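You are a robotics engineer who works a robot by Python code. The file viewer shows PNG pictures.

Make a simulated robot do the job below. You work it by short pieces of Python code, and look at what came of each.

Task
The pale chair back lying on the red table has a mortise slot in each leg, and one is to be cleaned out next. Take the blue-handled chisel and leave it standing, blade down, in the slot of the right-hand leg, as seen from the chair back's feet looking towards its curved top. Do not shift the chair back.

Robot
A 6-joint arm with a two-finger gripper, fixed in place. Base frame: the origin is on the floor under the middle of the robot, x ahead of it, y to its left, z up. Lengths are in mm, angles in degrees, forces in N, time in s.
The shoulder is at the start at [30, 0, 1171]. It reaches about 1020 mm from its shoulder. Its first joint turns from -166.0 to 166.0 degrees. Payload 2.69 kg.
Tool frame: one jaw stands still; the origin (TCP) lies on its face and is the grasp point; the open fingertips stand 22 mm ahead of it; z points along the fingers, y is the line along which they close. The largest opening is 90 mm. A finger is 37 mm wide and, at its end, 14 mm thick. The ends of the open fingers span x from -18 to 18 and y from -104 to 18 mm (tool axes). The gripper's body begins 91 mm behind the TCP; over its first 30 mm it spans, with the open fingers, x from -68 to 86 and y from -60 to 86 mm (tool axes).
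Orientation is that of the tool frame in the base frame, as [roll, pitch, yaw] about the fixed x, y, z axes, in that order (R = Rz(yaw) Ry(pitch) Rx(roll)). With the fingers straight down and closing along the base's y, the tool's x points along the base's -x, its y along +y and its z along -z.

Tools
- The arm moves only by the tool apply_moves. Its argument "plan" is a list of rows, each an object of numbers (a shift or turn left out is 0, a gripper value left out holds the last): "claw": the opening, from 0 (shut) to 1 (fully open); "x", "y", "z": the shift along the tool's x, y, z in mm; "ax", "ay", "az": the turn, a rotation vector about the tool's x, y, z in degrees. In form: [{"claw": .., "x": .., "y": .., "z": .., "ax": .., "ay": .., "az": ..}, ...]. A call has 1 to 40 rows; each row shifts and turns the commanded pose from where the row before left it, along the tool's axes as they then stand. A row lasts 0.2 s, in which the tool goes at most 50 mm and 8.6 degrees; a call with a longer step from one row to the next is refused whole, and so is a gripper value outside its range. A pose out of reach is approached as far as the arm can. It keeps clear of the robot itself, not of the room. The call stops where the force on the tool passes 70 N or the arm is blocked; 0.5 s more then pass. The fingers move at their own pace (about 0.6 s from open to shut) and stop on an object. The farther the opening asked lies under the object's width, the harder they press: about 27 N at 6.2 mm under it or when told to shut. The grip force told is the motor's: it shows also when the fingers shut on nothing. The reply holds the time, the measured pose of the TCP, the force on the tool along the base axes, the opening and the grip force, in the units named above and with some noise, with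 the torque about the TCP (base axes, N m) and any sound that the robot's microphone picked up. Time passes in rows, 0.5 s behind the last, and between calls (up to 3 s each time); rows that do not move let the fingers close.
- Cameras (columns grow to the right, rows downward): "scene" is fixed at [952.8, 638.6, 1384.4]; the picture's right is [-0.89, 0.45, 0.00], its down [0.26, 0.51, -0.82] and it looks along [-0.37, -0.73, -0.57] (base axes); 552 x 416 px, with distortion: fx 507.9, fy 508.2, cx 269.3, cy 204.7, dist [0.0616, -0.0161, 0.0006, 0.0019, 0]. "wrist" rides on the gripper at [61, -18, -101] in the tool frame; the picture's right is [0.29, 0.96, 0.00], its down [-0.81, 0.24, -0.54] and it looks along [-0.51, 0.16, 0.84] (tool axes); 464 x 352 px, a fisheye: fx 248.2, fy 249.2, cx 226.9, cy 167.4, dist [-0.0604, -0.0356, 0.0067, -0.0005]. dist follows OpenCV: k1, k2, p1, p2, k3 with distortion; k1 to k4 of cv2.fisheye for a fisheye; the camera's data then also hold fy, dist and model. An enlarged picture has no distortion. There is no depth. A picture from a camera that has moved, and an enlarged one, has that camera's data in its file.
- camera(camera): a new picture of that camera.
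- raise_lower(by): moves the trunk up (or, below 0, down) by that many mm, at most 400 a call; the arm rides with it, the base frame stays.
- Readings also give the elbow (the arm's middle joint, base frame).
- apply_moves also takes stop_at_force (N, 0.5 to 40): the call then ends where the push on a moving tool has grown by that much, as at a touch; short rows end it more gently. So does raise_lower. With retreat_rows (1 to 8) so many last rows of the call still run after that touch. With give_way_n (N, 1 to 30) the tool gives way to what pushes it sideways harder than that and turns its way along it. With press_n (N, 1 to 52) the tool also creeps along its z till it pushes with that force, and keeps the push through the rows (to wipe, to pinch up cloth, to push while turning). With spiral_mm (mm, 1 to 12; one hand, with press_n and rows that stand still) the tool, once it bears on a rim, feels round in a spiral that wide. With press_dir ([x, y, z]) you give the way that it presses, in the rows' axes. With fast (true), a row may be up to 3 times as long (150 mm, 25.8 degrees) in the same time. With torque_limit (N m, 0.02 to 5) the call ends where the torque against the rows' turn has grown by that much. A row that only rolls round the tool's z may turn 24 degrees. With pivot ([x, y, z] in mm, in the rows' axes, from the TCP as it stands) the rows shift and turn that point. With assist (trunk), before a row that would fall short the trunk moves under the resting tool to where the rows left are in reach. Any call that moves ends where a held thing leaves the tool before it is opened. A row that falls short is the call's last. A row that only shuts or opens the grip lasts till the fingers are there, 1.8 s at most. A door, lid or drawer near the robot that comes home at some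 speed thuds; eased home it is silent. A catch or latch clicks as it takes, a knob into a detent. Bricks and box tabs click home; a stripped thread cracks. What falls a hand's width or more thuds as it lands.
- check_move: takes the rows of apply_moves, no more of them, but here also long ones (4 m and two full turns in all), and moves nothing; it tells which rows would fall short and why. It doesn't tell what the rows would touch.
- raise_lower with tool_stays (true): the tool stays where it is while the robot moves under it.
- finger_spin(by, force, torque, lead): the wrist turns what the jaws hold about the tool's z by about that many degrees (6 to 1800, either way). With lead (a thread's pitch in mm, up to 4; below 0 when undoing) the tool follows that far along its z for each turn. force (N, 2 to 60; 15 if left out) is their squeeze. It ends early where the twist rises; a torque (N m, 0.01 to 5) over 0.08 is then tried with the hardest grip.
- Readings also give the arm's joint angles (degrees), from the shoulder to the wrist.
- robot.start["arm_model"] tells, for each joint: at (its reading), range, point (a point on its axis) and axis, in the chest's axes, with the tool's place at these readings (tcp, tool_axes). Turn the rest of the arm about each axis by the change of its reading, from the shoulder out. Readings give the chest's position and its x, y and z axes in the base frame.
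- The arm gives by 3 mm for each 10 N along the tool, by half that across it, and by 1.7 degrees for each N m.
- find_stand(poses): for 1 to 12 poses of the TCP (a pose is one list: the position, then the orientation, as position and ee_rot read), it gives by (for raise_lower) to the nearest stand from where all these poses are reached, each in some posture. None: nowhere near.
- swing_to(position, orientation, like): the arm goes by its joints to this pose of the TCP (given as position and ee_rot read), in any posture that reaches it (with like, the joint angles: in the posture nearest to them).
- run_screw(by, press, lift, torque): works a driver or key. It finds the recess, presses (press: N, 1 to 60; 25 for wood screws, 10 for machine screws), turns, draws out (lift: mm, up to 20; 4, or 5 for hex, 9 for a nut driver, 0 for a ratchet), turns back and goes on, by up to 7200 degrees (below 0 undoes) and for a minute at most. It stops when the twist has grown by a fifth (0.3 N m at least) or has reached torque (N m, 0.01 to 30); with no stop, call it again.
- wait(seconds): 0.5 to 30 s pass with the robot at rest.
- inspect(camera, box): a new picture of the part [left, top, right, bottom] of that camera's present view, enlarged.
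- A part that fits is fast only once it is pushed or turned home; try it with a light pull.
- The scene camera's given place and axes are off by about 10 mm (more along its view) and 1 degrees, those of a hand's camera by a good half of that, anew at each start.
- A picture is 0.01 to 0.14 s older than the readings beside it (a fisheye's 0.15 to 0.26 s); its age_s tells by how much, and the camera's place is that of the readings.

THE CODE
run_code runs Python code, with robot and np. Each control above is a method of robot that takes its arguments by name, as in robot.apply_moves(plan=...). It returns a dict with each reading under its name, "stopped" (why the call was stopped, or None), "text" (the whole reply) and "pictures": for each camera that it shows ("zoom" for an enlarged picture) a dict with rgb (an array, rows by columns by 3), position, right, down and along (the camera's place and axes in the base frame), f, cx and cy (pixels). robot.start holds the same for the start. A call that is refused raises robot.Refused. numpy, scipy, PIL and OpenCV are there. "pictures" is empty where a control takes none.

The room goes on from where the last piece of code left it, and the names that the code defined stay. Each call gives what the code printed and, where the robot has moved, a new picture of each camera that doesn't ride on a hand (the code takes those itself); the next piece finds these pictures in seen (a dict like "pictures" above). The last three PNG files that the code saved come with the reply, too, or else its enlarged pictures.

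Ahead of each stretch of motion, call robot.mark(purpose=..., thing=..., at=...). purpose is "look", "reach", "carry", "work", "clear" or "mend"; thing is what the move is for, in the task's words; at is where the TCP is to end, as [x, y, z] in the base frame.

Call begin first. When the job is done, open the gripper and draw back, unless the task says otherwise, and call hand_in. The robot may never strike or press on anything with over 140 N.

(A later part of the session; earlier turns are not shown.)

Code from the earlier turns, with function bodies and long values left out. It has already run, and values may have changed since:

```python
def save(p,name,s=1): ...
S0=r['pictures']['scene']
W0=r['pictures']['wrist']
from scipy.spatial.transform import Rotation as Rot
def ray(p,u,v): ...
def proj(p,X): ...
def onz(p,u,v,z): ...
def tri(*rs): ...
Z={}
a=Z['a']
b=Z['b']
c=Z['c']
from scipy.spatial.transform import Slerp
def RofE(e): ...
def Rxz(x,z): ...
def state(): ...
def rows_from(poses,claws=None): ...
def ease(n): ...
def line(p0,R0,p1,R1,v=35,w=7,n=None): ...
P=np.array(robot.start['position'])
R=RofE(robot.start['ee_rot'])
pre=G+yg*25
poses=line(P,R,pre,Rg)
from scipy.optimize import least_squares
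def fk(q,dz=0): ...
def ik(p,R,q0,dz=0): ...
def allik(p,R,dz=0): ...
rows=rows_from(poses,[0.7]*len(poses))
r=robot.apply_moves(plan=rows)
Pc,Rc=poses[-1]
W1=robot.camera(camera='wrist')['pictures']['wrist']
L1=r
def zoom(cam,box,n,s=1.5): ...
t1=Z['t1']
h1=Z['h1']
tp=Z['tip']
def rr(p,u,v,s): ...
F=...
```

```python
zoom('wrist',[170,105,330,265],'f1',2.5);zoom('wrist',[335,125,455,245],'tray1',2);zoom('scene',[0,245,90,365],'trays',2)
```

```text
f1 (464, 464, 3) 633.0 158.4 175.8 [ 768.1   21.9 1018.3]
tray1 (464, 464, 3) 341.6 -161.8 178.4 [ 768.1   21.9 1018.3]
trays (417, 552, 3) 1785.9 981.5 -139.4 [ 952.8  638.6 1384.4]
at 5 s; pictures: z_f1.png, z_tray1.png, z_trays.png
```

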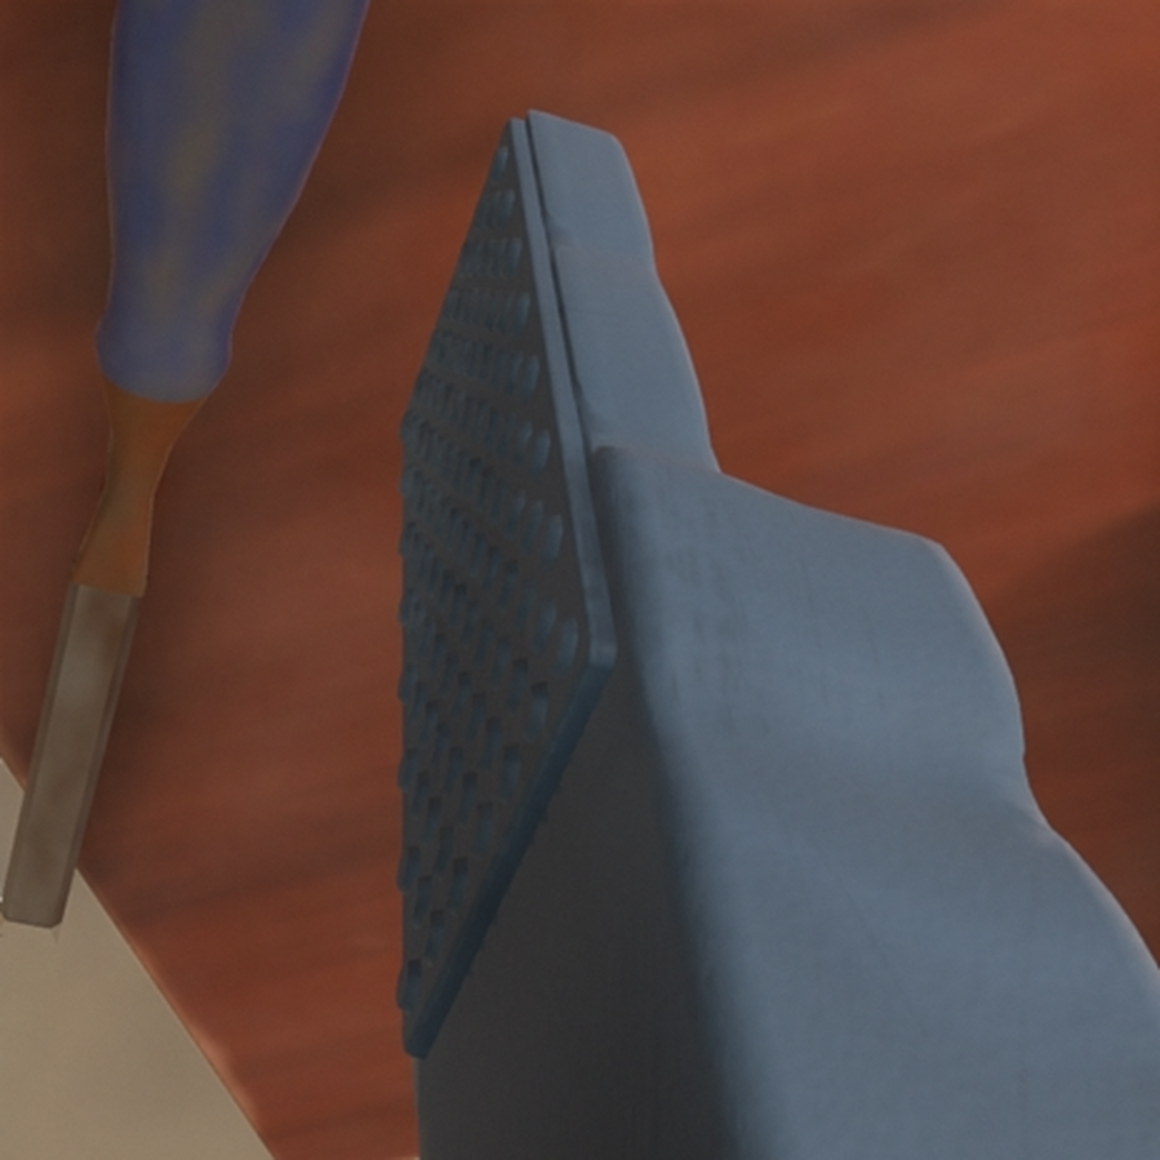

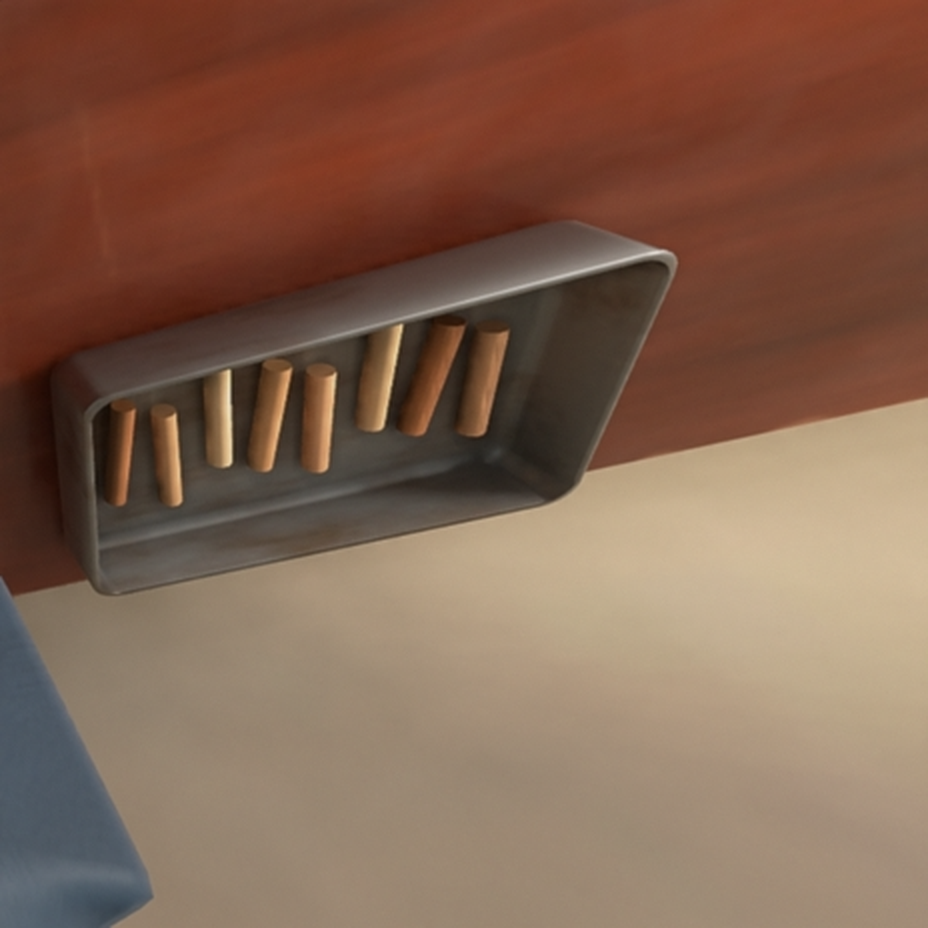

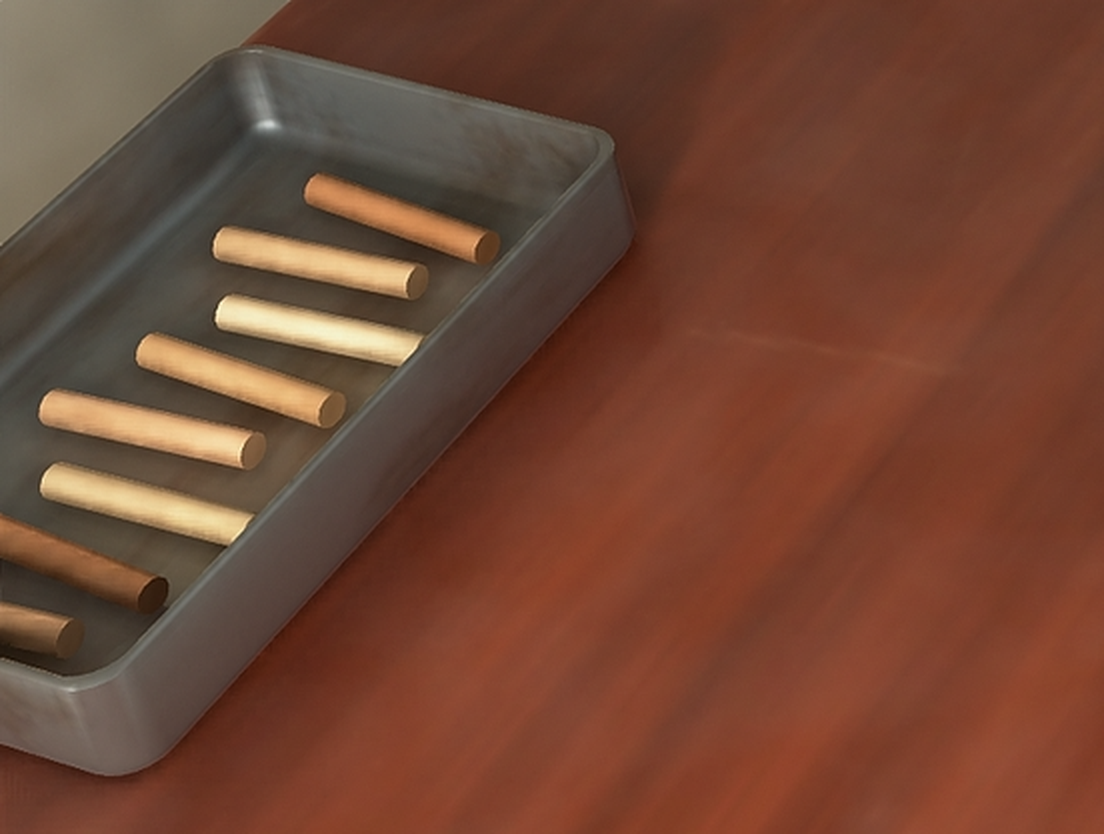

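```python
f1=Z['f1'];ty=Z['tray1'];ts=Z['trays']
for k,w_,s_ in [('d1',(124,405),(487,246)),('d2',(164,410),(417,281)),('d4',(277,366),(333,410)),('d5',(321,370),(253,451)),('d7',(451,321),(153,594)),('d8',(493,326),(69,638))]:
    F[k]=[(ty,*w_,2),(ts,*s_,2)]
F['footA']=[(b,80,303,1.5),(S0,604,373,2)];F['footB']=[(b,232,233,1.5),(S0,655,380,2)]
F['slotA']=[(c,176,153,1.5),(Z['slot'],508,77,1.5)];F['slotB']=[(c,185,176,1.5),(Z['slot'],282,544,1.5)]
def camR(p): return np.c_[p['right'],p['down'],p['along']]
P1=np.array(L1['position']);R1=RofE(L1['ee_rot'])
# nominal camera in tool
Ct=(R1.inv().apply(W1['position']-P1)+R.inv().apply(W0['position']-P))/2
CR=Rot.concatenate([R1.inv()*Rot.from_matrix(camR(W1)),R.inv()*Rot.from_matrix(camR(W0))]).mean()
print(Ct,CR.as_matrix().T)
def toolpose(p):
    Rt=Rot.from_matrix(camR(p))*CR.inv(); return p['position']-Rt.apply(Ct),Rt
def isscene(p): return abs(p['position'][1]-638.6)<.01
def corr(p,x=None):
    x=XC if x is None else x
    e=x[0:6] if isscene(p) else x[6:12]
    M=camR(p);M2=M@Rot.from_rotvec(np.radians(e[3:])).as_matrix()
    q=dict(p);q['position']=p['position']+M@e[:3];q['right'],q['down'],q['along']=M2.T;return q
def perr(ob,X,x,sig=0.0015):
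    p,u,v,s=ob[:4];q=corr(p,x);o,d=rr(q,u,v,s);e=X-o;e/=np.linalg.norm(e)
    sg=np.hypot(sig,0.7/p['f'])
    return np.cross(d,e)/sg
TF=[((f1,510,120,2.5),lambda g:[g[0],g[1],g[2]]),((f1,590,660,2.5),lambda g:[g[0],g[1],g[3]]),((f1,404,1050,2.5),lambda g:[-g[0],g[1],g[3]]),((f1,406,420,2.5),lambda g:[-g[0],g[1],g[2]])]
SF=[((Z['s1'],481,457,2),W1,lambda g:[g[0],g[1],g[2]])]
def ba(extra=None):
    keys=list(F);X0=np.array([tri(*[rr(*o[:4]) for o in F[k]])[0] for k in keys])
    def res(v):
        x=v[:12];g=v[12:16];X=v[16:].reshape(-1,3)
        out=[x/np.array([7,7,12,.7,.7,.7,4,4,6,.4,.4,.4]),(g-[17.7,.8,21.5,-30])/[.7,.6,.7,30]]
        for k,Xi in zip(keys,X):
            for o in F[k]: out.append(perr(o,Xi,x))
        for o,fn in TF:
            pt,Rt=toolpose(o[0]);out.append(perr(o,pt+Rt.apply(fn(g)),x,0.003))
        for o,w,fn in SF:
            pt,Rt=toolpose(w);out.append(perr(o,pt+Rt.apply(fn(g)),x))
        if extra: out.append(extra(dict(zip(keys,X)),x))
        return np.concatenate(out)
    s=least_squares(res,np.r_[np.zeros(12),17.7,.8,21.5,-30,X0.ravel()],loss='soft_l1',x_scale='jac')
    print('cost',s.cost,'x',s.x[:12].round(2),'g',s.x[12:16].round(1))
    cov=np.linalg.pinv(s.jac.T@s.jac);print('sd',np.sqrt(np.diag(cov))[:12].round(2))
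    X=dict(zip(keys,s.x[16:].reshape(-1,3)))
    for k in keys: print(k,X[k].round(1),[round(float(np.linalg.norm(perr(o,X[k],s.x[:12]))),1) for o in F[k]])
    return s.x[:12],X
XC,XX=ba()
print('wrist offset in tool',CR.apply(XC[6:9]))
hc=corr(h1);tc=corr(t1)
for z in (810,814,818):
    pts=np.array([onz(hc,u/2,v/2,z) for u,v in [(452,175),(659,240),(366,630),(537,685),(353,868),(454,880),(560,175)]])
    print(z); print(R1.inv().apply(pts-P1).round(1))
print('butt',tri(rr(hc,558,180,2),rr(corr(Z['han']),549,486,1.5)))
print('butt top',tri(rr(hc,555,186,2),rr(corr(Z['han']),540,428,1.5)))
```

```text
[  60.61666762  -18.6513936  -100.99479796] [[ 0.28679805  0.95799055  0.00099302]
 [-0.80767535  0.24235467 -0.53751721]
 [-0.51517707  0.15335685  0.8432522 ]]
cost 6.884249612313893 x [-0.79  6.91  1.25 -0.01 -0.01 -0.18 -2.9   1.87 -1.69 -0.02 -0.39  0.1 ] g [ 15.2   0.7  21.5 -46.5]
sd [4.28 6.02 6.35 0.36 0.26 0.39 0.75 1.07 3.77 0.32 0.17 0.24]
tipA [ 797.5 -237.9  812.3] [0.4, 0.1, 0.5]
tipB [ 809.5 -235.5  812.3] [0.6, 0.3, 0.1]
shA [ 783.  -147.4  814.6] [0.9, 0.4, 0.3]
shB [ 794.9 -143.9  816.1] [0.2, 0.3, 1.1]
corner [ 889.4 -308.   799.9] [0.6, 0.3, 0.2]
d1 [985.6 -50.1 808.8] [0.1, 0.3]
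d2 [1001.5  -45.5  808.6] [0.1, 0.2]
d4 [1023.6  -12.7  808.3] [0.2, 0.3]
d5 [1040.1   -7.2  808.2] [0.0, 0.0]
d7 [1062.4   26.7  808.7] [0.0, 0.1]
d8 [1078.5   31.5  808.4] [0.1, 0.2]
footA [517.3 -85.8 832.7] [0.1, 0.2]
footB [479.6 -49.7 834.5] [0.1, 0.3]
slotA [796.1 229.7 873. ] [0.1, 0.0]
slotB [850.4 285.2 873.8] [0.6, 0.2]
wrist offset in tool [-1.47261592 -2.58250425 -2.4316881 ]
810
[[ 54.8 -39.2 107.2]
 [ 55.6  -6.9 107.2]
 [-17.1 -38.4 107.2]
 [-18.4  -6.  107.2]
 [-66.4 -31.6 107.2]
 [-63.3 -11.3 107.2]
 [ 59.3 -23.7 107.2]]
814
[[ 54.9 -38.9 103.2]
 [ 55.6  -7.1 103.2]
 [-15.7 -38.1 103.2]
 [-16.9  -6.3 103.2]
 [-64.1 -31.4 103.2]
 [-61.  -11.5 103.2]
 [ 59.3 -23.6 103.2]]
818
[[ 55.  -38.5  99.2]
 [ 55.7  -7.4  99.2]
 [-14.2 -37.7  99.2]
 [-15.4  -6.5  99.2]
 [-61.7 -31.2  99.2]
 [-58.7 -11.6  99.2]
 [ 59.3 -23.6  99.2]]
butt (array([762.5,  18.6, 813.6]), [0.9, 0.9])
butt top (array([762.7,  17.8, 826.1]), [1.0, 1.0])
at 5 s; pictures: none, as the robot has not moved
```

```python
zoom('wrist',[0,70,160,300],'m1',2);zoom('scene',[180,140,235,205],'m2',2)
```

```text
m1 (464, 464, 3) 108.2 231.8 231.8 [ 768.1   21.9 1018.3]
m2 (417, 552, 3) 3263.7 672.8 415.0 [ 952.8  638.6 1384.4]
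at 5 s; pictures: z_m1.png, z_m2.png
```

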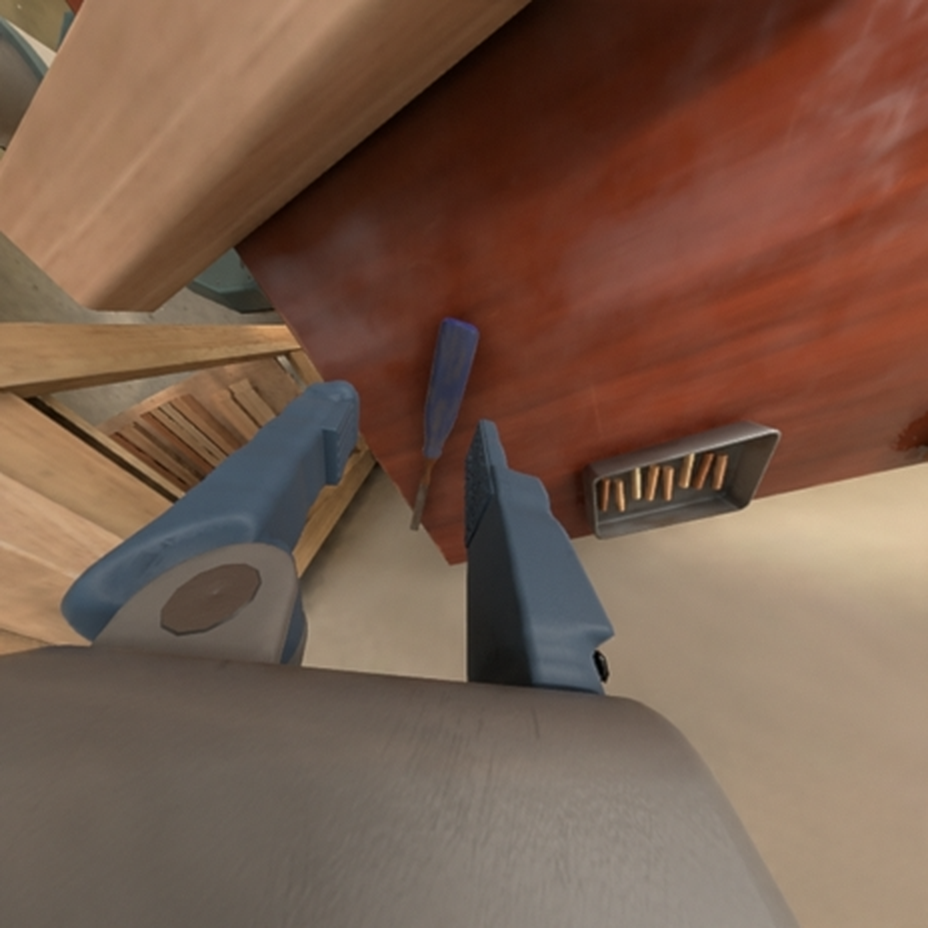

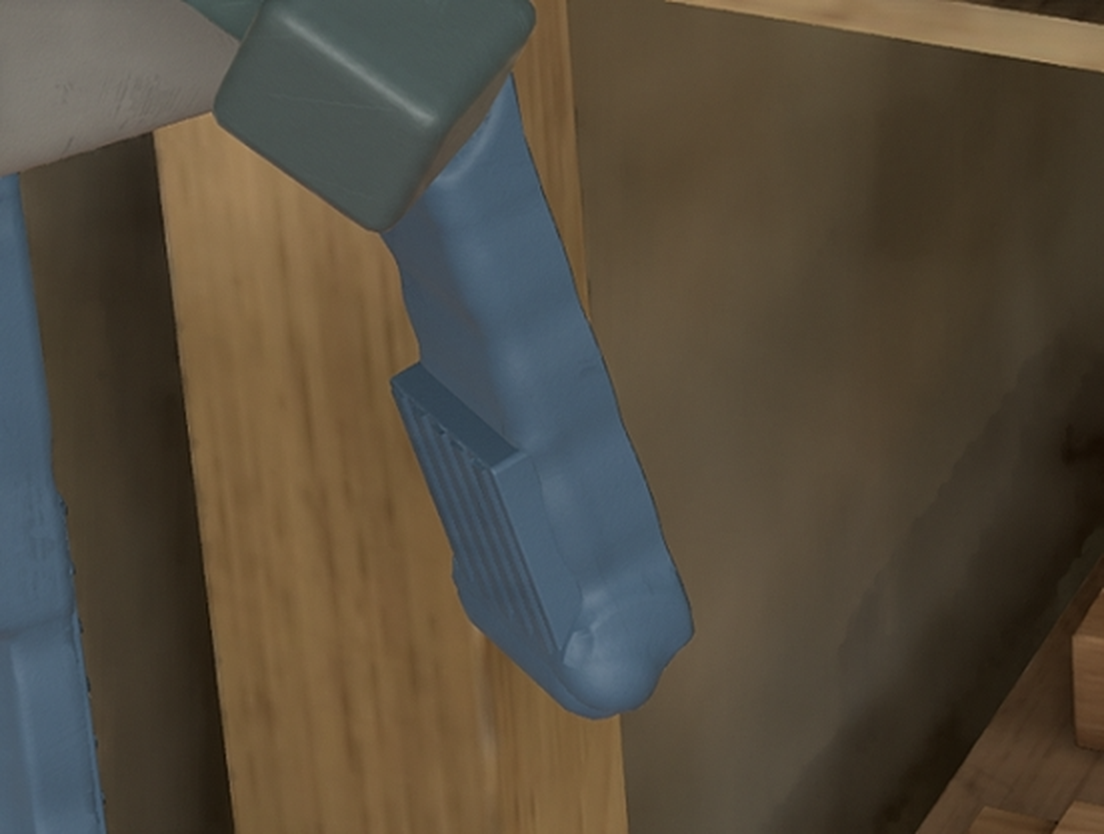

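```python
m2=corr(Z['m2']);Wc=corr(W1)
def T(X): return R1.inv().apply(X-P1).round(1)
for w_,s_ in [((197,265),(495,468)),((196,377),(391,383))]:
    X,e=tri(rr(Wc,*w_,2),rr(m2,*s_,2));print(T(X),e)
def ontx(p,u,v,s,x,Pp=None,Rr=None):
    Pp=P1 if Pp is None else Pp;Rr=R1 if Rr is None else Rr
    o,d=rr(p,u,v,s);o=Rr.inv().apply(o-Pp);d=Rr.inv().apply(d);return (o+d*(x-o[0])/d[0]).round(1)
for uv in [(495,468),(558,650),(570,695),(605,716),(650,695),(692,635)]: print(ontx(m2,*uv,2,14))
print('pivot',ontx(Wc,84,533,2,18),ontx(Wc,84,533,2,22))
for uv in [(197,265),(233,212),(238,195),(220,171),(170,185)]: print(ontx(Wc,*uv,2,14))
W0c=corr(W0)
for uv in [(112,265),(132,210),(120,172)]: print('open',ontx(W0c,*uv,2,14,P,R))
```

```text
[ 15.5 -55.6 -30.3] [0.3, 0.3]
[-13.8 -57.  -27.8] [0.7, 0.7]
[ 14.  -56.  -29.2]
[ 14.  -62.8   0.6]
[ 14. -64.   8.]
[ 14.  -68.8  13.2]
[ 14.  -75.6  12.5]
[ 14.  -82.4   5.7]
pivot [ 18.  -44.4 -87.6] [ 22.  -42.  -89.1]
[ 14.  -57.1 -27.8]
[ 14.  -61.4  -0.2]
[ 14.  -65.1  11.2]
[ 14.  -78.9  27.5]
[ 14.  -86.5   9.3]
open [ 14.  -76.9 -35.5]
open [ 14.  -89.  -10.9]
open [  14.  -111.9   12.6]
at 5 s; pictures: none, as the robot has not moved
```

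```python
def cur(r): return np.array(r['position'],float),RofE(r['ee_rot'])
tgt=P1+R1.apply([4,-4,0]); tgt[2]=833
Rg2=R1*Rot.from_rotvec([0,0,np.radians(-0.6)])
robot.mark(purpose='reach',thing='blue-handled chisel',at=[float(tgt[0]),float(tgt[1]),824.0])
mid=tgt+[0,0,20]
ps=line(P1,R1,tgt,Rg2,n=6)
ps=[(np.r_[(P1+(tgt-P1)*min(1,i/4))[:2],p_[2]],R_) for i,(p_,R_) in enumerate(ps)]
r=robot.apply_moves(plan=rows_from(ps,[0.6]*6)); print(r['text']); L2=r
W2=robot.camera(camera='wrist')['pictures']['wrist']; save(W2,'w2.png',2)
zoom('scene',[140,190,240,285],'s2',2)
zoom('wrist',[120,200,250,345],'t2',2)
```

```text
time_s: 6.1
position: [789.1, -33.0, 833.4]
ee_rot: [180.0, 0.3, 98.9]
force: [0.2, 0.3, -0.3]
ft_torque: [0.04, 0.01, 0.0]
width: 54.0
gripper_force: 0.2
joint angles: [2.4, 78.1, 0.0, 39.7, -0.3, 61.8, 78.8]
elbow: [435.9, -17.3, 1213.1]
joints allow a turn about the tool's z of: [90.0, -250.0]
trunk travel left (down, up): [-240.0, 300.0]
chest position: [4.4, 0.8, 1170.2]
chest axes: [[1.0, 0.0, -0.0047], [0.0, 1.0, 0.0002], [0.0047, -0.0002, 1.0]]
s2 (417, 552, 3) 2235.4 624.2 64.6 [ 952.8  638.6 1384.4]
t2 (464, 464, 3) 498.3 361.7 -66.1 [762.1  25.9 934.4]
at 6 s; pictures: scene, w2.png, z_s2.png, z_t2.png
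```

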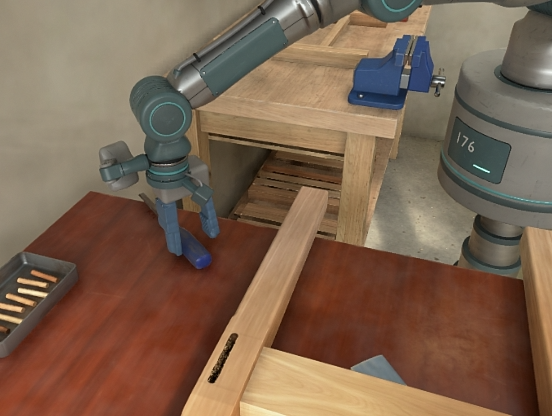

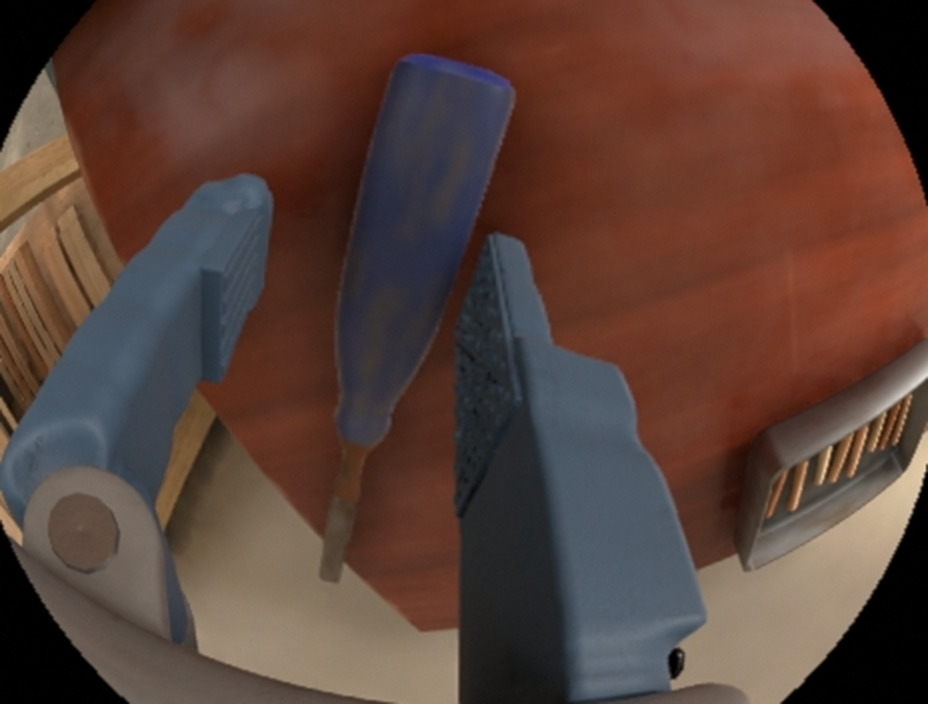

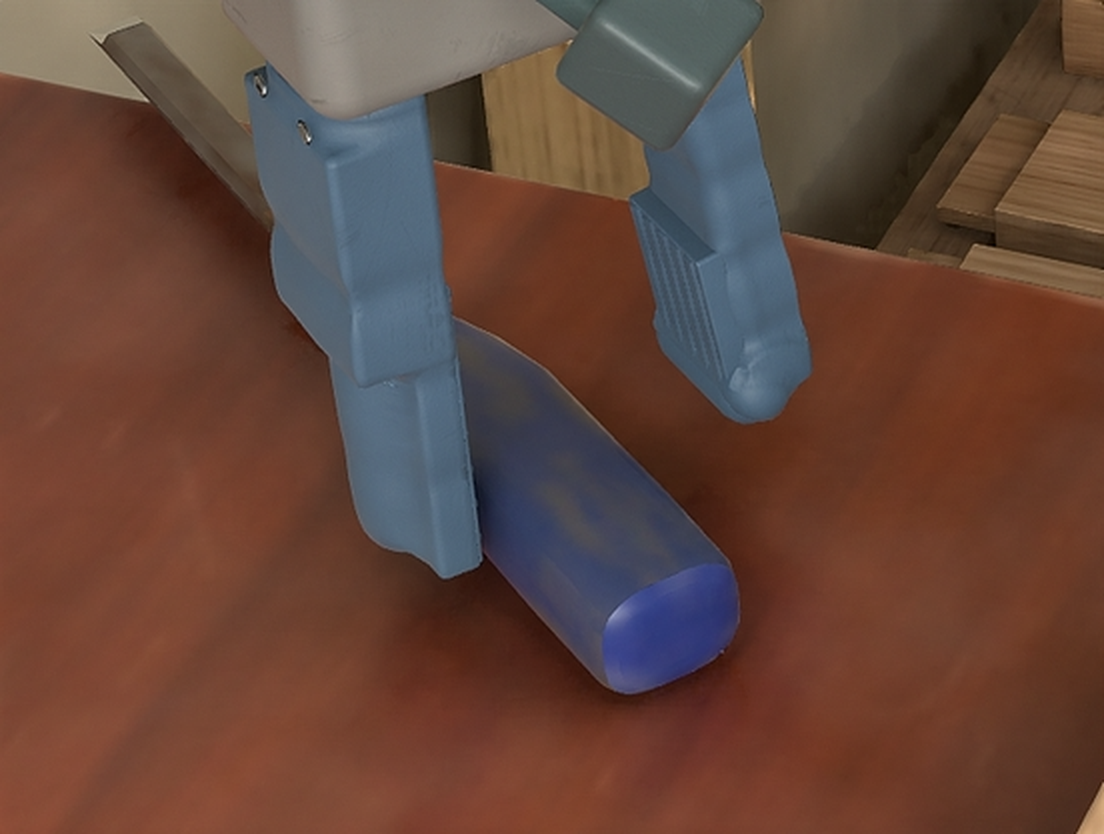

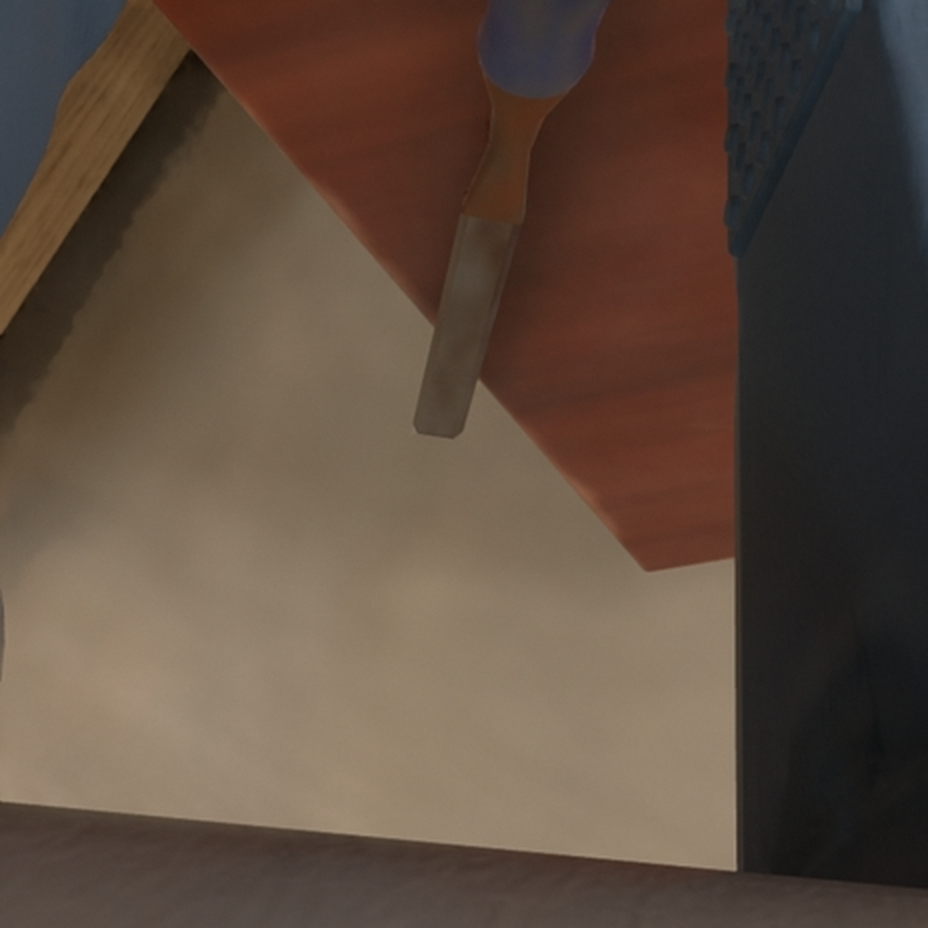

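```python
t2=Z['t2']
F['shA'].append((t2,461,213,2));F['shB'].append((t2,523,224,2));F['corner'].append((t2,647,572,2))
F['bev']=[(t1,429,574,2),(t2,436,436,2),(tp,243,103,1.5),(a,337,163,1.5)]
F['buttTop']=[(h1,555,186,2),(Z['han'],540,428,1.5),(W2,456,76,2)]
SF.append(((Z['s2'],481,566,2),W2,lambda g:[g[0],g[1],g[2]]))
XC,XX=ba()
P2,R2=cur(L2);W2c=corr(W2)
for z in (811,814):
    pts=np.array([onz(W2c,u/2,v/2,z) for u,v in [(390,76),(514,100),(341,285),(449,300)]]);print(R2.inv().apply(pts-P2).round(1))
```

```text
cost 24.31791493073076 x [  0.98   0.2  -11.15  -0.51   0.14   0.09  -2.73   6.57 -13.5    1.41
  -0.62   0.43] g [ 16.    0.7  21.6 -53.8]
sd [4.5  5.29 6.88 0.33 0.27 0.36 0.77 0.78 3.17 0.17 0.14 0.23]
tipA [ 794.1 -244.6  807.2] [0.5, 0.2, 0.8]
tipB [ 806.7 -242.2  807. ] [0.4, 0.2, 0.3]
shA [ 780.  -151.9  808.6] [0.3, 0.4, 0.7, 0.5]
shB [ 792.7 -148.4  809.6] [0.6, 0.9, 0.3, 0.7]
corner [ 889.8 -317.4  791. ] [0.7, 1.9, 1.1, 1.4]
d1 [987.3 -46.2 812. ] [0.0, 0.1]
d2 [1003.4  -41.5  812. ] [0.1, 0.1]
d4 [1025.7   -8.   812.5] [0.3, 0.4]
d5 [1042.4   -2.5  812.5] [0.1, 0.1]
d7 [1065.    31.9  813.9] [0.2, 0.3]
d8 [1081.2   36.7  813.6] [0.0, 0.0]
footA [511.8 -85.4 829.1] [0.2, 0.5]
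footB [473.4 -47.7 831.2] [0.1, 0.4]
slotA [794.2 229.4 868.2] [0.0, 0.0]
slotB [849.7 284.5 867.5] [0.4, 0.2]
bev [ 799.4 -236.   808.6] [2.3, 0.9, 0.2, 0.8]
buttTop [759.2  24.7 829.5] [1.7, 3.5, 0.6]
[[ 56.7 -37.7  22.1]
 [ 59.2  -3.1  22.1]
 [ -9.9 -37.3  22.5]
 [ -5.7  -3.1  22.4]]
[[ 56.8 -37.3  19.1]
 [ 59.3  -3.5  19.1]
 [ -8.3 -37.   19.4]
 [ -4.3  -3.5  19.4]]
at 6 s; pictures: none, as the robot has not moved
```

```python
rows=[dict(z=2.5,y=-0.8),dict(z=2,y=-0.7)]+[dict(z=1.2)]*10+[dict(z=-1.2,y=-1.2)]
r=robot.apply_moves(plan=rows,stop_at_force=3,retreat_rows=1); print(r['text']); L3=r
```

```text
time_s: 9.3
position: [786.6, -32.5, 823.5]
ee_rot: [179.9, 0.3, 98.9]
force: [-0.9, -0.5, -0.7]
ft_torque: [-0.01, -0.01, 0.02]
width: 54.0
gripper_force: 0.0
joint angles: [2.4, 78.7, 0.0, 40.3, -0.3, 60.5, 78.8]
elbow: [435.4, -18.0, 1213.6]
joints allow a turn about the tool's z of: [90.0, -250.0]
a touch in row 11; it went on from row 13
trunk travel left (down, up): [-240.0, 300.0]
chest position: [4.2, 0.8, 1170.2]
chest axes: [[1.0, 0.0, -0.0045], [0.0, 1.0, 0.0002], [0.0045, -0.0002, 1.0]]
at 9 s; pictures: scene
```

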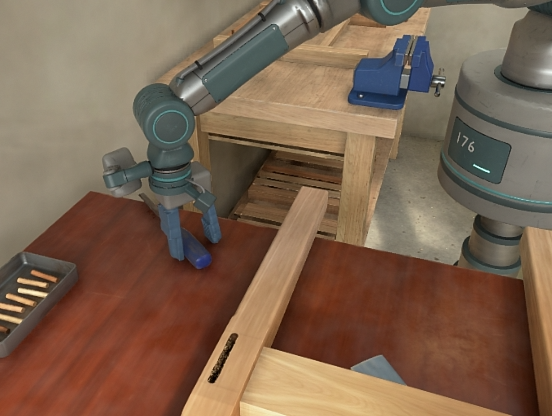

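```python
r=robot.apply_moves(plan=[dict(claw=0.42),dict(claw=0.0),dict()]); print(r['text']); L4=r
W4=robot.camera(camera='wrist')['pictures']['wrist']; save(W4,'w4.png',2)
zoom('scene',[130,185,240,285],'s4',2)
zoom('wrist',[135,225,215,315],'t4',2)
```

```text
time_s: 10.7
position: [786.7, -32.8, 823.1]
ee_rot: [-179.9, 0.2, 98.9]
force: [0.3, -0.1, 0.5]
mean force: [0.08, -0.05, 0.14]
ft_torque: [0.0, -0.03, 0.01]
width: 29.6
gripper_force: 26.7
joint angles: [2.4, 78.9, 0.0, 40.0, -0.3, 60.8, 78.8]
elbow: [435.2, -15.8, 1210.7]
joints allow a turn about the tool's z of: [90.0, -250.0]
trunk travel left (down, up): [-240.0, 300.0]
chest position: [4.3, 0.8, 1170.2]
chest axes: [[1.0, 0.0, -0.0046], [0.0, 1.0, 0.0002], [0.0046, -0.0002, 1.0]]
s4 (417, 552, 3) 2122.7 627.3 82.3 [ 952.8  638.6 1384.4]
t4 (464, 464, 3) 892.6 464.9 -211.4 [759.7  25.  922.3]
at 11 s; pictures: scene, w4.png, z_s4.png, z_t4.png
```

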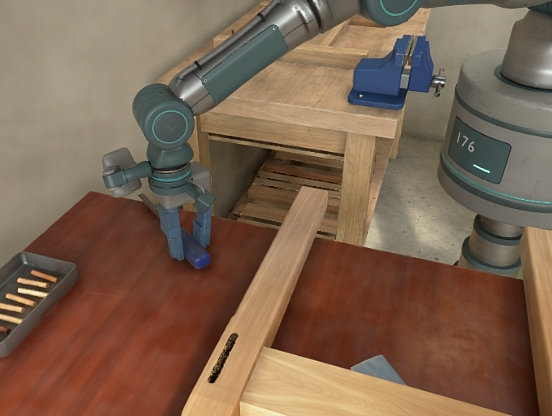

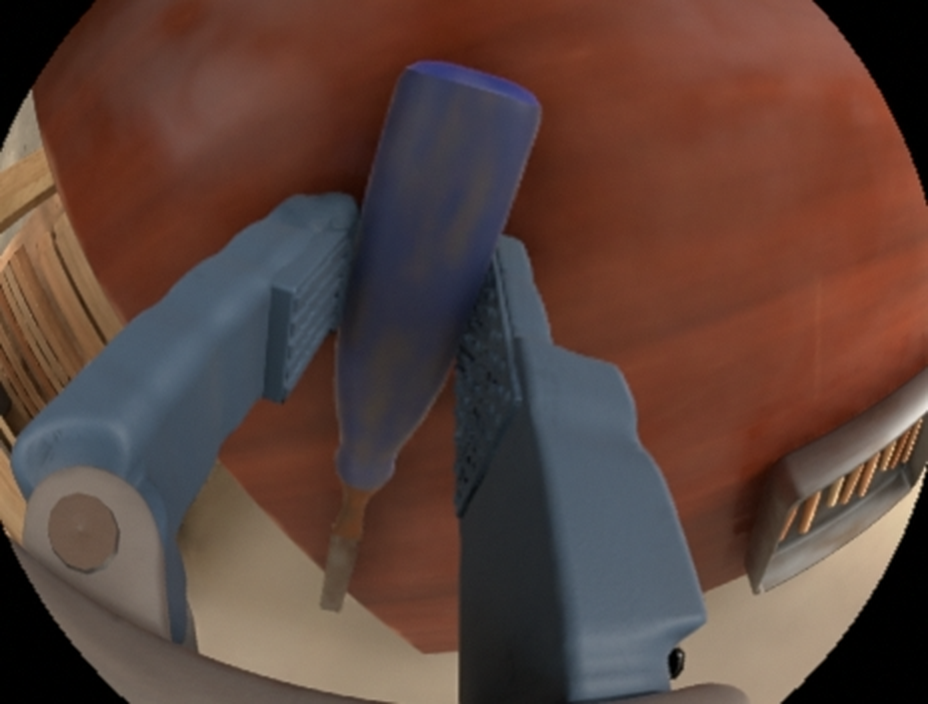

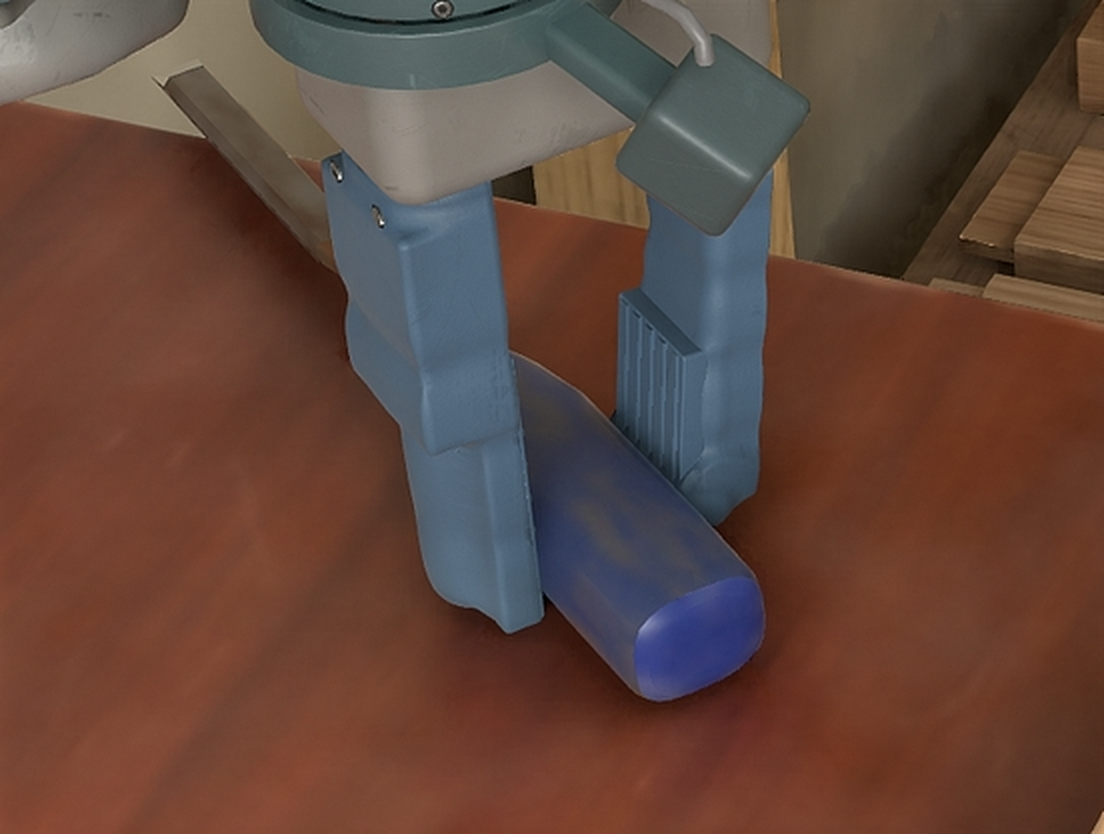

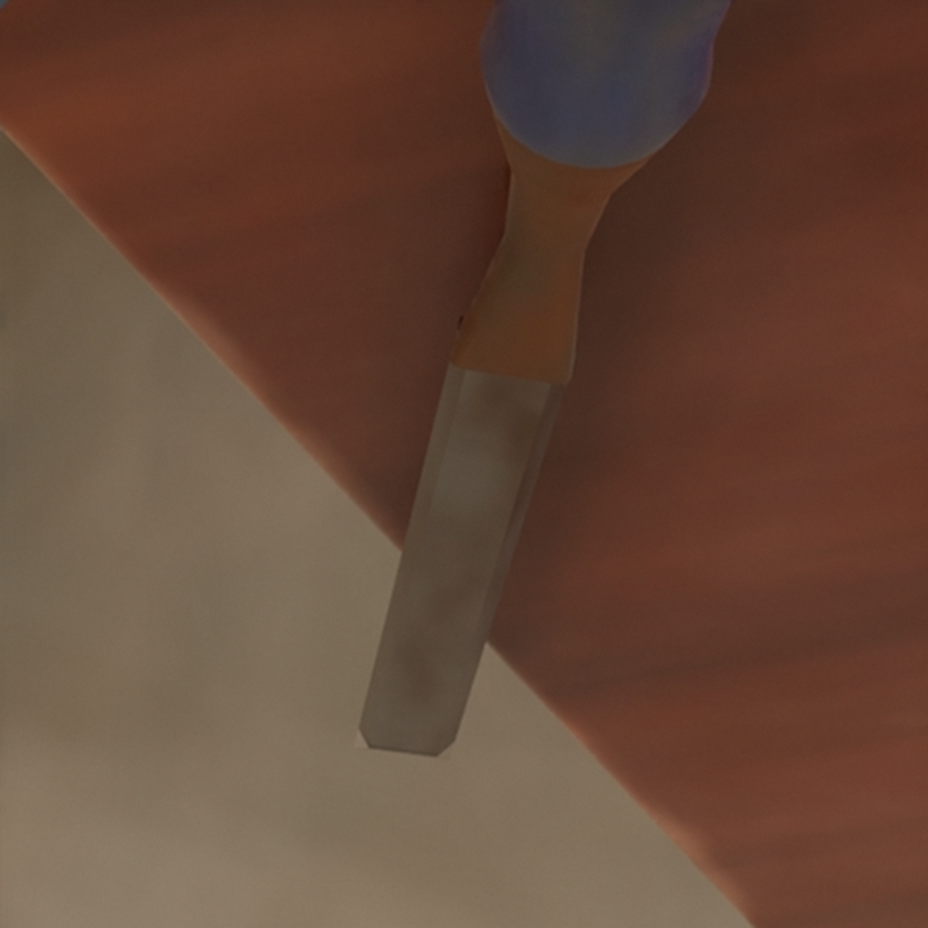

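```python
P4,R4=cur(L4)
tipT=np.array([-205,-15,11.])
sd=np.array([np.cos(np.radians(45.5)),np.sin(np.radians(45.5)),0]); sn=np.array([sd[1],-sd[0],0])
Rf=Rxz([0,0,1],sn)
tipG=np.array([836,271,915.]); Pf=tipG-Rf.apply(tipT); print(Pf)
n=30; s=ease(n)
B=[P4,P4+[0,0,300],Pf+[-30,-120,25],Pf]
sl=Slerp([0,1],Rot.concatenate([R4,Rf]))
t=np.linspace(0,1,n+1); u=np.clip((t-0.1)/0.9,0,1); u=0.5*(3*u**2-2*u**3)+0.5*u
ps=[((1-k)**3*B[0]+3*k*(1-k)**2*B[1]+3*k*k*(1-k)*B[2]+k**3*B[3],sl(min(1,uu))) for k,uu in zip(s,u)]
q=np.array(L4['joint angles'])
rows=rows_from(ps)
for i,(p_,R_) in enumerate(ps):
    q,e=ik(p_,R_,q); print(i,p_.round(),(p_+R_.apply(tipT)).round(),(p_+R_.apply([0,0,-238])).round(),q.round(),round(e,1), round(np.linalg.norm([rows[i-1][k] for k in('ax','ay','az')]),1))
print(robot.check_move(plan=rows)['text'])
```

```text
[ 817.64060609  268.01124517 1120.        ]
0 [787. -33. 823.] [ 804. -238.  813.] [ 787.  -32. 1061.] [ 2. 81.  0. 36. -0. 63. 79.] 0.0 3.2
1 [787. -33. 837.] [ 804. -238.  826.] [ 787.  -32. 1075.] [ 2. 79.  0. 37. -0. 63. 79.] 0.0 0.0
2 [787. -32. 853.] [ 804. -237.  843.] [ 787.  -31. 1091.] [ 2. 78.  0. 38. -0. 64. 79.] 0.0 0.0
3 [787. -31. 872.] [ 804. -236.  861.] [ 787.  -30. 1110.] [ 2. 76.  0. 40. -0. 65. 79.] 0.0 0.0
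4 [787. -29. 892.] [ 796. -234.  878.] [ 778.  -33. 1130.] [ 3. 72.  0. 45.  1. 61. 80.] 0.0 3.2
5 [787. -26. 913.] [ 788. -232.  895.] [ 768.  -34. 1150.] [ 3. 68.  0. 50.  2. 58. 82.] 0.0 3.8
6 [787. -22. 935.] [ 778. -227.  912.] [ 756.  -35. 1171.] [ 3. 64.  0. 55.  4. 54. 84.] 0.0 4.3
7 [787. -17. 957.] [ 768. -220.  928.] [ 743.  -34. 1190.] [ 3. 60.  0. 60.  6. 50. 86.] 0.0 4.8
8 [787. -11. 979.] [ 757. -211.  942.] [ 728.  -31. 1208.] [ 3. 56.  0. 65.  8. 45. 88.] 0.0 5.2
9 [787.  -3. 999.] [ 747. -199.  954.] [ 712.  -26. 1224.] [ 2. 52.  0. 70. 10. 40. 91.] 0.0 5.6
10 [ 788.    7. 1019.] [ 737. -185.  963.] [ 696.  -19. 1237.] [ 2. 49.  0. 74. 12. 35. 94.] 0.0 6.0
11 [ 788.   17. 1037.] [ 727. -168.  971.] [ 679.   -8. 1247.] [ 1. 46.  0. 79. 13. 29. 98.] 0.0 6.3
12 [ 789.   30. 1054.] [ 719. -148.  976.] [ 663.    6. 1255.] [ -0.  43.   0.  83.  14.  23. 102.] 0.0 6.6
13 [ 789.   43. 1069.] [ 712. -125.  978.] [ 646.   22. 1258.] [ -2.  41.   0.  86.  14.  16. 109.] 0.0 6.8
14 [ 790.   57. 1082.] [ 707. -100.  979.] [ 631.   42. 1259.] [ -4.  39.   0.  90.   7.   9. 122.] 0.0 6.9
15 [ 791.   73. 1093.] [703. -73. 977.] [ 618.   64. 1257.] [ -6.  38.   0.  92. -37.   4. 172.] 0.2 7.1
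16 [ 792.   89. 1103.] [703. -44. 974.] [ 606.   89. 1251.] [ -7.  37.   0.  91. -32.   3. 172.] 25.5 7.1
17 [ 793.  105. 1111.] [704. -15. 969.] [ 596.  116. 1244.] [ -7.  37.   0.  91. -27.   2. 172.] 51.7 7.1
18 [ 795.  122. 1117.] [708.  16. 963.] [ 589.  145. 1234.] [-14.  38.   0.  96.  56. -22.  99.] 0.0 7.1
19 [ 796.  138. 1121.] [714.  46. 957.] [ 585.  175. 1224.] [-17.  40.   0.  95.  58. -29. 104.] 0.0 7.1
20 [ 798.  155. 1124.] [721.  76. 950.] [ 583.  205. 1212.] [-20.  41.   0.  94.  60. -36. 107.] 0.0 6.9
21 [ 800.  171. 1126.] [731. 105. 944.] [ 583.  235. 1199.] [-23.  44.   0.  91.  63. -43. 111.] 0.0 6.8
22 [ 802.  186. 1127.] [742. 132. 938.] [ 586.  265. 1187.] [-25.  47.   0.  88.  67. -49. 113.] 0.0 6.6
23 [ 804.  200. 1128.] [754. 158. 932.] [ 591.  294. 1175.] [-28.  50.   0.  84.  70. -54. 115.] 0.0 6.3
24 [ 807.  214. 1127.] [767. 181. 928.] [ 597.  321. 1164.] [-29.  53.   0.  79.  73. -59. 117.] 0.0 6.0
25 [ 809.  226. 1126.] [780. 202. 924.] [ 605.  346. 1154.] [-31.  56.   0.  74.  76. -64. 118.] 0.0 5.6
26 [ 811.  237. 1125.] [793. 221. 921.] [ 614.  369. 1145.] [-32.  60.   0.  68.  79. -68. 118.] 0.0 5.2
27 [ 813.  247. 1124.] [806. 237. 918.] [ 623.  390. 1137.] [-33.  63.   0.  62.  81. -72. 118.] 0.0 4.8
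28 [ 815.  255. 1122.] [817. 251. 917.] [ 632.  408. 1130.] [-34.  67.   0.  55.  83. -75. 118.] 0.0 4.3
29 [ 816.  262. 1121.] [827. 262. 916.] [ 640.  423. 1124.] [-35.  71.   0.  48.  84. -78. 117.] 0.0 3.8
30 [ 818.  268. 1120.] [836. 271. 915.] [ 648.  435. 1120.] [-35.  74.   0.  41.  85. -81. 116.] 0.0 3.2
would fall short: row 15, 16, 17, 18, 19, 20, 21, 22, 23, 24, 25, 26, 27, 28, 29, 30 (row 15: the arm can't take that pose from this posture; short by 5.0 mm and 2.0 degrees; another posture of the arm reaches the last pose; with assist the robot looks for a place from which the rows are in reach)
at 11 s; pictures: scene
```

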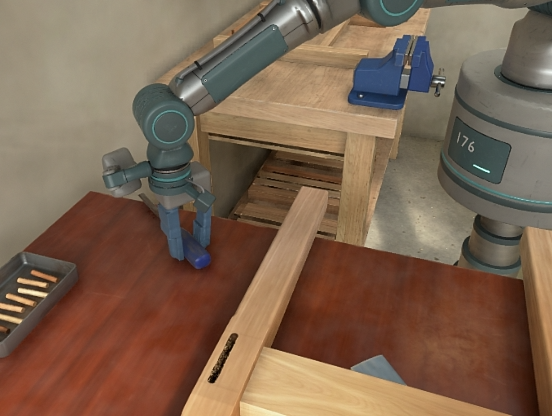

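```python
q0,_=ik(P4,R4,L4['joint angles'])
def jpath(qf,n,lift=110):
    t=np.linspace(0,1,n+1); u=np.clip((t-0.08)/0.92,0,1); u=0.5*(3*u**2-2*u**3)+0.5*u
    out=[]
    for tt,uu in zip(t,u):
        p_,R_=fk(q0+(qf-q0)*uu)
        k=min(1,tt/0.3); bump=lift*(3*k*k-2*k**3)*0.7+lift*0.3*k
        out.append((p_+[0,0,bump*(1-uu)],R_))
    return out
def show(ps):
    rows=rows_from(ps);q=q0.copy()
    for i,(p_,R_) in enumerate(ps):
        q,e=ik(p_,R_,q)
        if i%2==0: print(i,p_.round(),(p_+R_.apply(tipT)).round(),q.round(),round(e,1), round(np.linalg.norm([rows[i-1][k] for k in('ax','ay','az')]),1),round(np.linalg.norm([rows[i-1][k] for k in 'xyz']),1))
    print(robot.check_move(plan=rows)['text'])
qA,_=ik(Pf,Rf,[-35,74,0,41,85,-81,116]);qB,_=ik(Pf,Rf,[-35,74,0,41,-95,81,-64])
psA=jpath(qA,30);show(psA)
psB=jpath(qB,38);show(psB)
```

```text
0 [787. -33. 823.] [ 804. -238.  813.] [ 2. 81.  0. 36. -0. 63. 79.] 0.0 2.8 13.2
2 [787. -33. 840.] [ 804. -238.  830.] [ 2. 79.  0. 37. -0. 64. 79.] 0.0 0.0 10.7
4 [808.  -6. 871.] [ 821. -211.  854.] [ 1. 76.  0. 39.  3. 60. 80.] 0.0 3.8 28.0
6 [841.  36. 908.] [ 847. -167.  877.] [-1. 73.  0. 41.  7. 54. 83.] 0.0 4.9 33.5
8 [877.  85. 941.] [ 876. -114.  892.] [-3. 71.  0. 41. 12. 45. 86.] 0.0 5.8 35.0
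10 [912. 136. 967.] [904. -56. 894.] [-6. 71.  0. 41. 17. 34. 90.] 0.0 6.5 32.7
12 [943. 184. 995.] [928.   4. 895.] [-9. 72.  0. 41. 22. 22. 95.] 0.0 7.1 31.0
14 [ 965.  223. 1029.] [946.  62. 901.] [-13.  72.   0.  41.  21.   9. 107.] 0.0 7.4 26.9
16 [ 977.  250. 1062.] [956. 114. 909.] [-16.  72.   0.  41.  62.  -6.  76.] 0.0 7.5 21.1
18 [ 976.  266. 1092.] [957. 158. 917.] [-19.  73.   0.  41.  55. -19.  95.] 0.0 7.3 15.4
20 [ 964.  273. 1113.] [949. 194. 923.] [-23.  73.   0.  41.  60. -32. 101.] 0.0 7.0 12.4
22 [ 942.  273. 1125.] [934. 221. 926.] [-26.  73.   0.  41.  66. -45. 105.] 0.0 6.4 13.3
24 [ 912.  271. 1129.] [911. 240. 926.] [-29.  73.   0.  41.  72. -56. 108.] 0.0 5.7 15.7
26 [ 878.  269. 1128.] [886. 254. 923.] [-31.  74.   0.  41.  77. -66. 111.] 0.0 4.8 17.0
28 [ 846.  268. 1124.] [859. 264. 919.] [-33.  74.   0.  41.  82. -74. 114.] 0.0 3.9 16.2
30 [ 818.  268. 1120.] [836. 271. 915.] [-35.  74.   0.  41.  85. -81. 116.] 0.0 2.8 13.2
would fall short: row 16, 17, 18, 19, 20, 21, 22, 23, 24, 25, 26, 27, 28, 29, 30 (row 16: the arm is stretched; short by 22.0 mm and 8.0 degrees; another posture of the arm reaches the last pose; with assist the robot looks for a place from which the rows are in reach)
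0 [787. -33. 823.] [ 804. -238.  813.] [ 2. 81.  0. 36. -0. 63. 79.] 0.0 3.0 10.5
2 [787. -33. 835.] [ 804. -238.  825.] [ 2. 80.  0. 37. -0. 63. 79.] 0.0 0.0 7.5
4 [786. -31. 857.] [ 815. -234.  851.] [ 2. 77.  0. 39. -2. 64. 77.] 0.0 3.5 12.2
6 [784. -25. 883.] [ 842. -223.  887.] [ 1. 75.  0. 40. -5. 66. 71.] 0.0 4.7 13.4
8 [783. -19. 907.] [ 875. -202.  922.] [-1. 73.  0. 41. -9. 68. 64.] 0.0 5.6 12.1
10 [782. -12. 926.] [ 909. -172.  950.] [ -3.  71.   0.  41. -14.  70.  56.] 0.0 6.4 9.1
12 [783.  -3. 935.] [ 943. -130.  964.] [ -5.  71.   0.  41. -19.  71.  47.] 0.0 7.0 5.2
14 [785.   7. 940.] [971. -77. 969.] [ -8.  71.   0.  41. -25.  72.  38.] 0.0 7.5 6.0
16 [789.  18. 948.] [991. -17. 969.] [-10.  72.   0.  41. -32.  72.  28.] 0.0 7.8 7.7
18 [794.  32. 958.] [1000.   46.  963.] [-13.  72.   0.  41. -38.  73.  18.] 0.0 7.9 9.6
20 [800.  48. 972.] [997. 106. 952.] [-16.  72.   0.  41. -45.  74.   8.] 0.0 8.0 11.6
22 [807.  68. 987.] [985. 159. 937.] [-18.  72.   0.  41. -52.  74.  -2.] 0.0 7.8 13.4
24 [ 814.   91. 1005.] [965. 203. 921.] [-21.  73.   0.  41. -59.  75. -12.] 0.0 7.6 15.0
26 [ 819.  116. 1023.] [941. 234. 907.] [-23.  73.   0.  41. -65.  76. -22.] 0.0 7.2 16.2
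28 [ 823.  143. 1043.] [917. 254. 897.] [-26.  73.   0.  41. -71.  77. -31.] 0.0 6.7 16.9
30 [ 825.  171. 1061.] [894. 266. 892.] [-28.  73.   0.  41. -77.  78. -39.] 0.0 6.2 16.9
32 [ 825.  199. 1079.] [874. 271. 893.] [-30.  74.   0.  41. -83.  78. -47.] 0.0 5.5 16.4
34 [ 823.  225. 1095.] [858. 272. 898.] [-32.  74.   0.  41. -87.  79. -54.] 0.0 4.7 15.1
36 [ 821.  249. 1109.] [845. 272. 906.] [-34.  74.   0.  41. -91.  80. -60.] 0.0 3.9 13.1
38 [ 818.  268. 1120.] [836. 271. 915.] [-35.  74.   0.  42. -95.  81. -64.] 0.0 3.0 10.5
every row is in reach
at 11 s; pictures: scene
```

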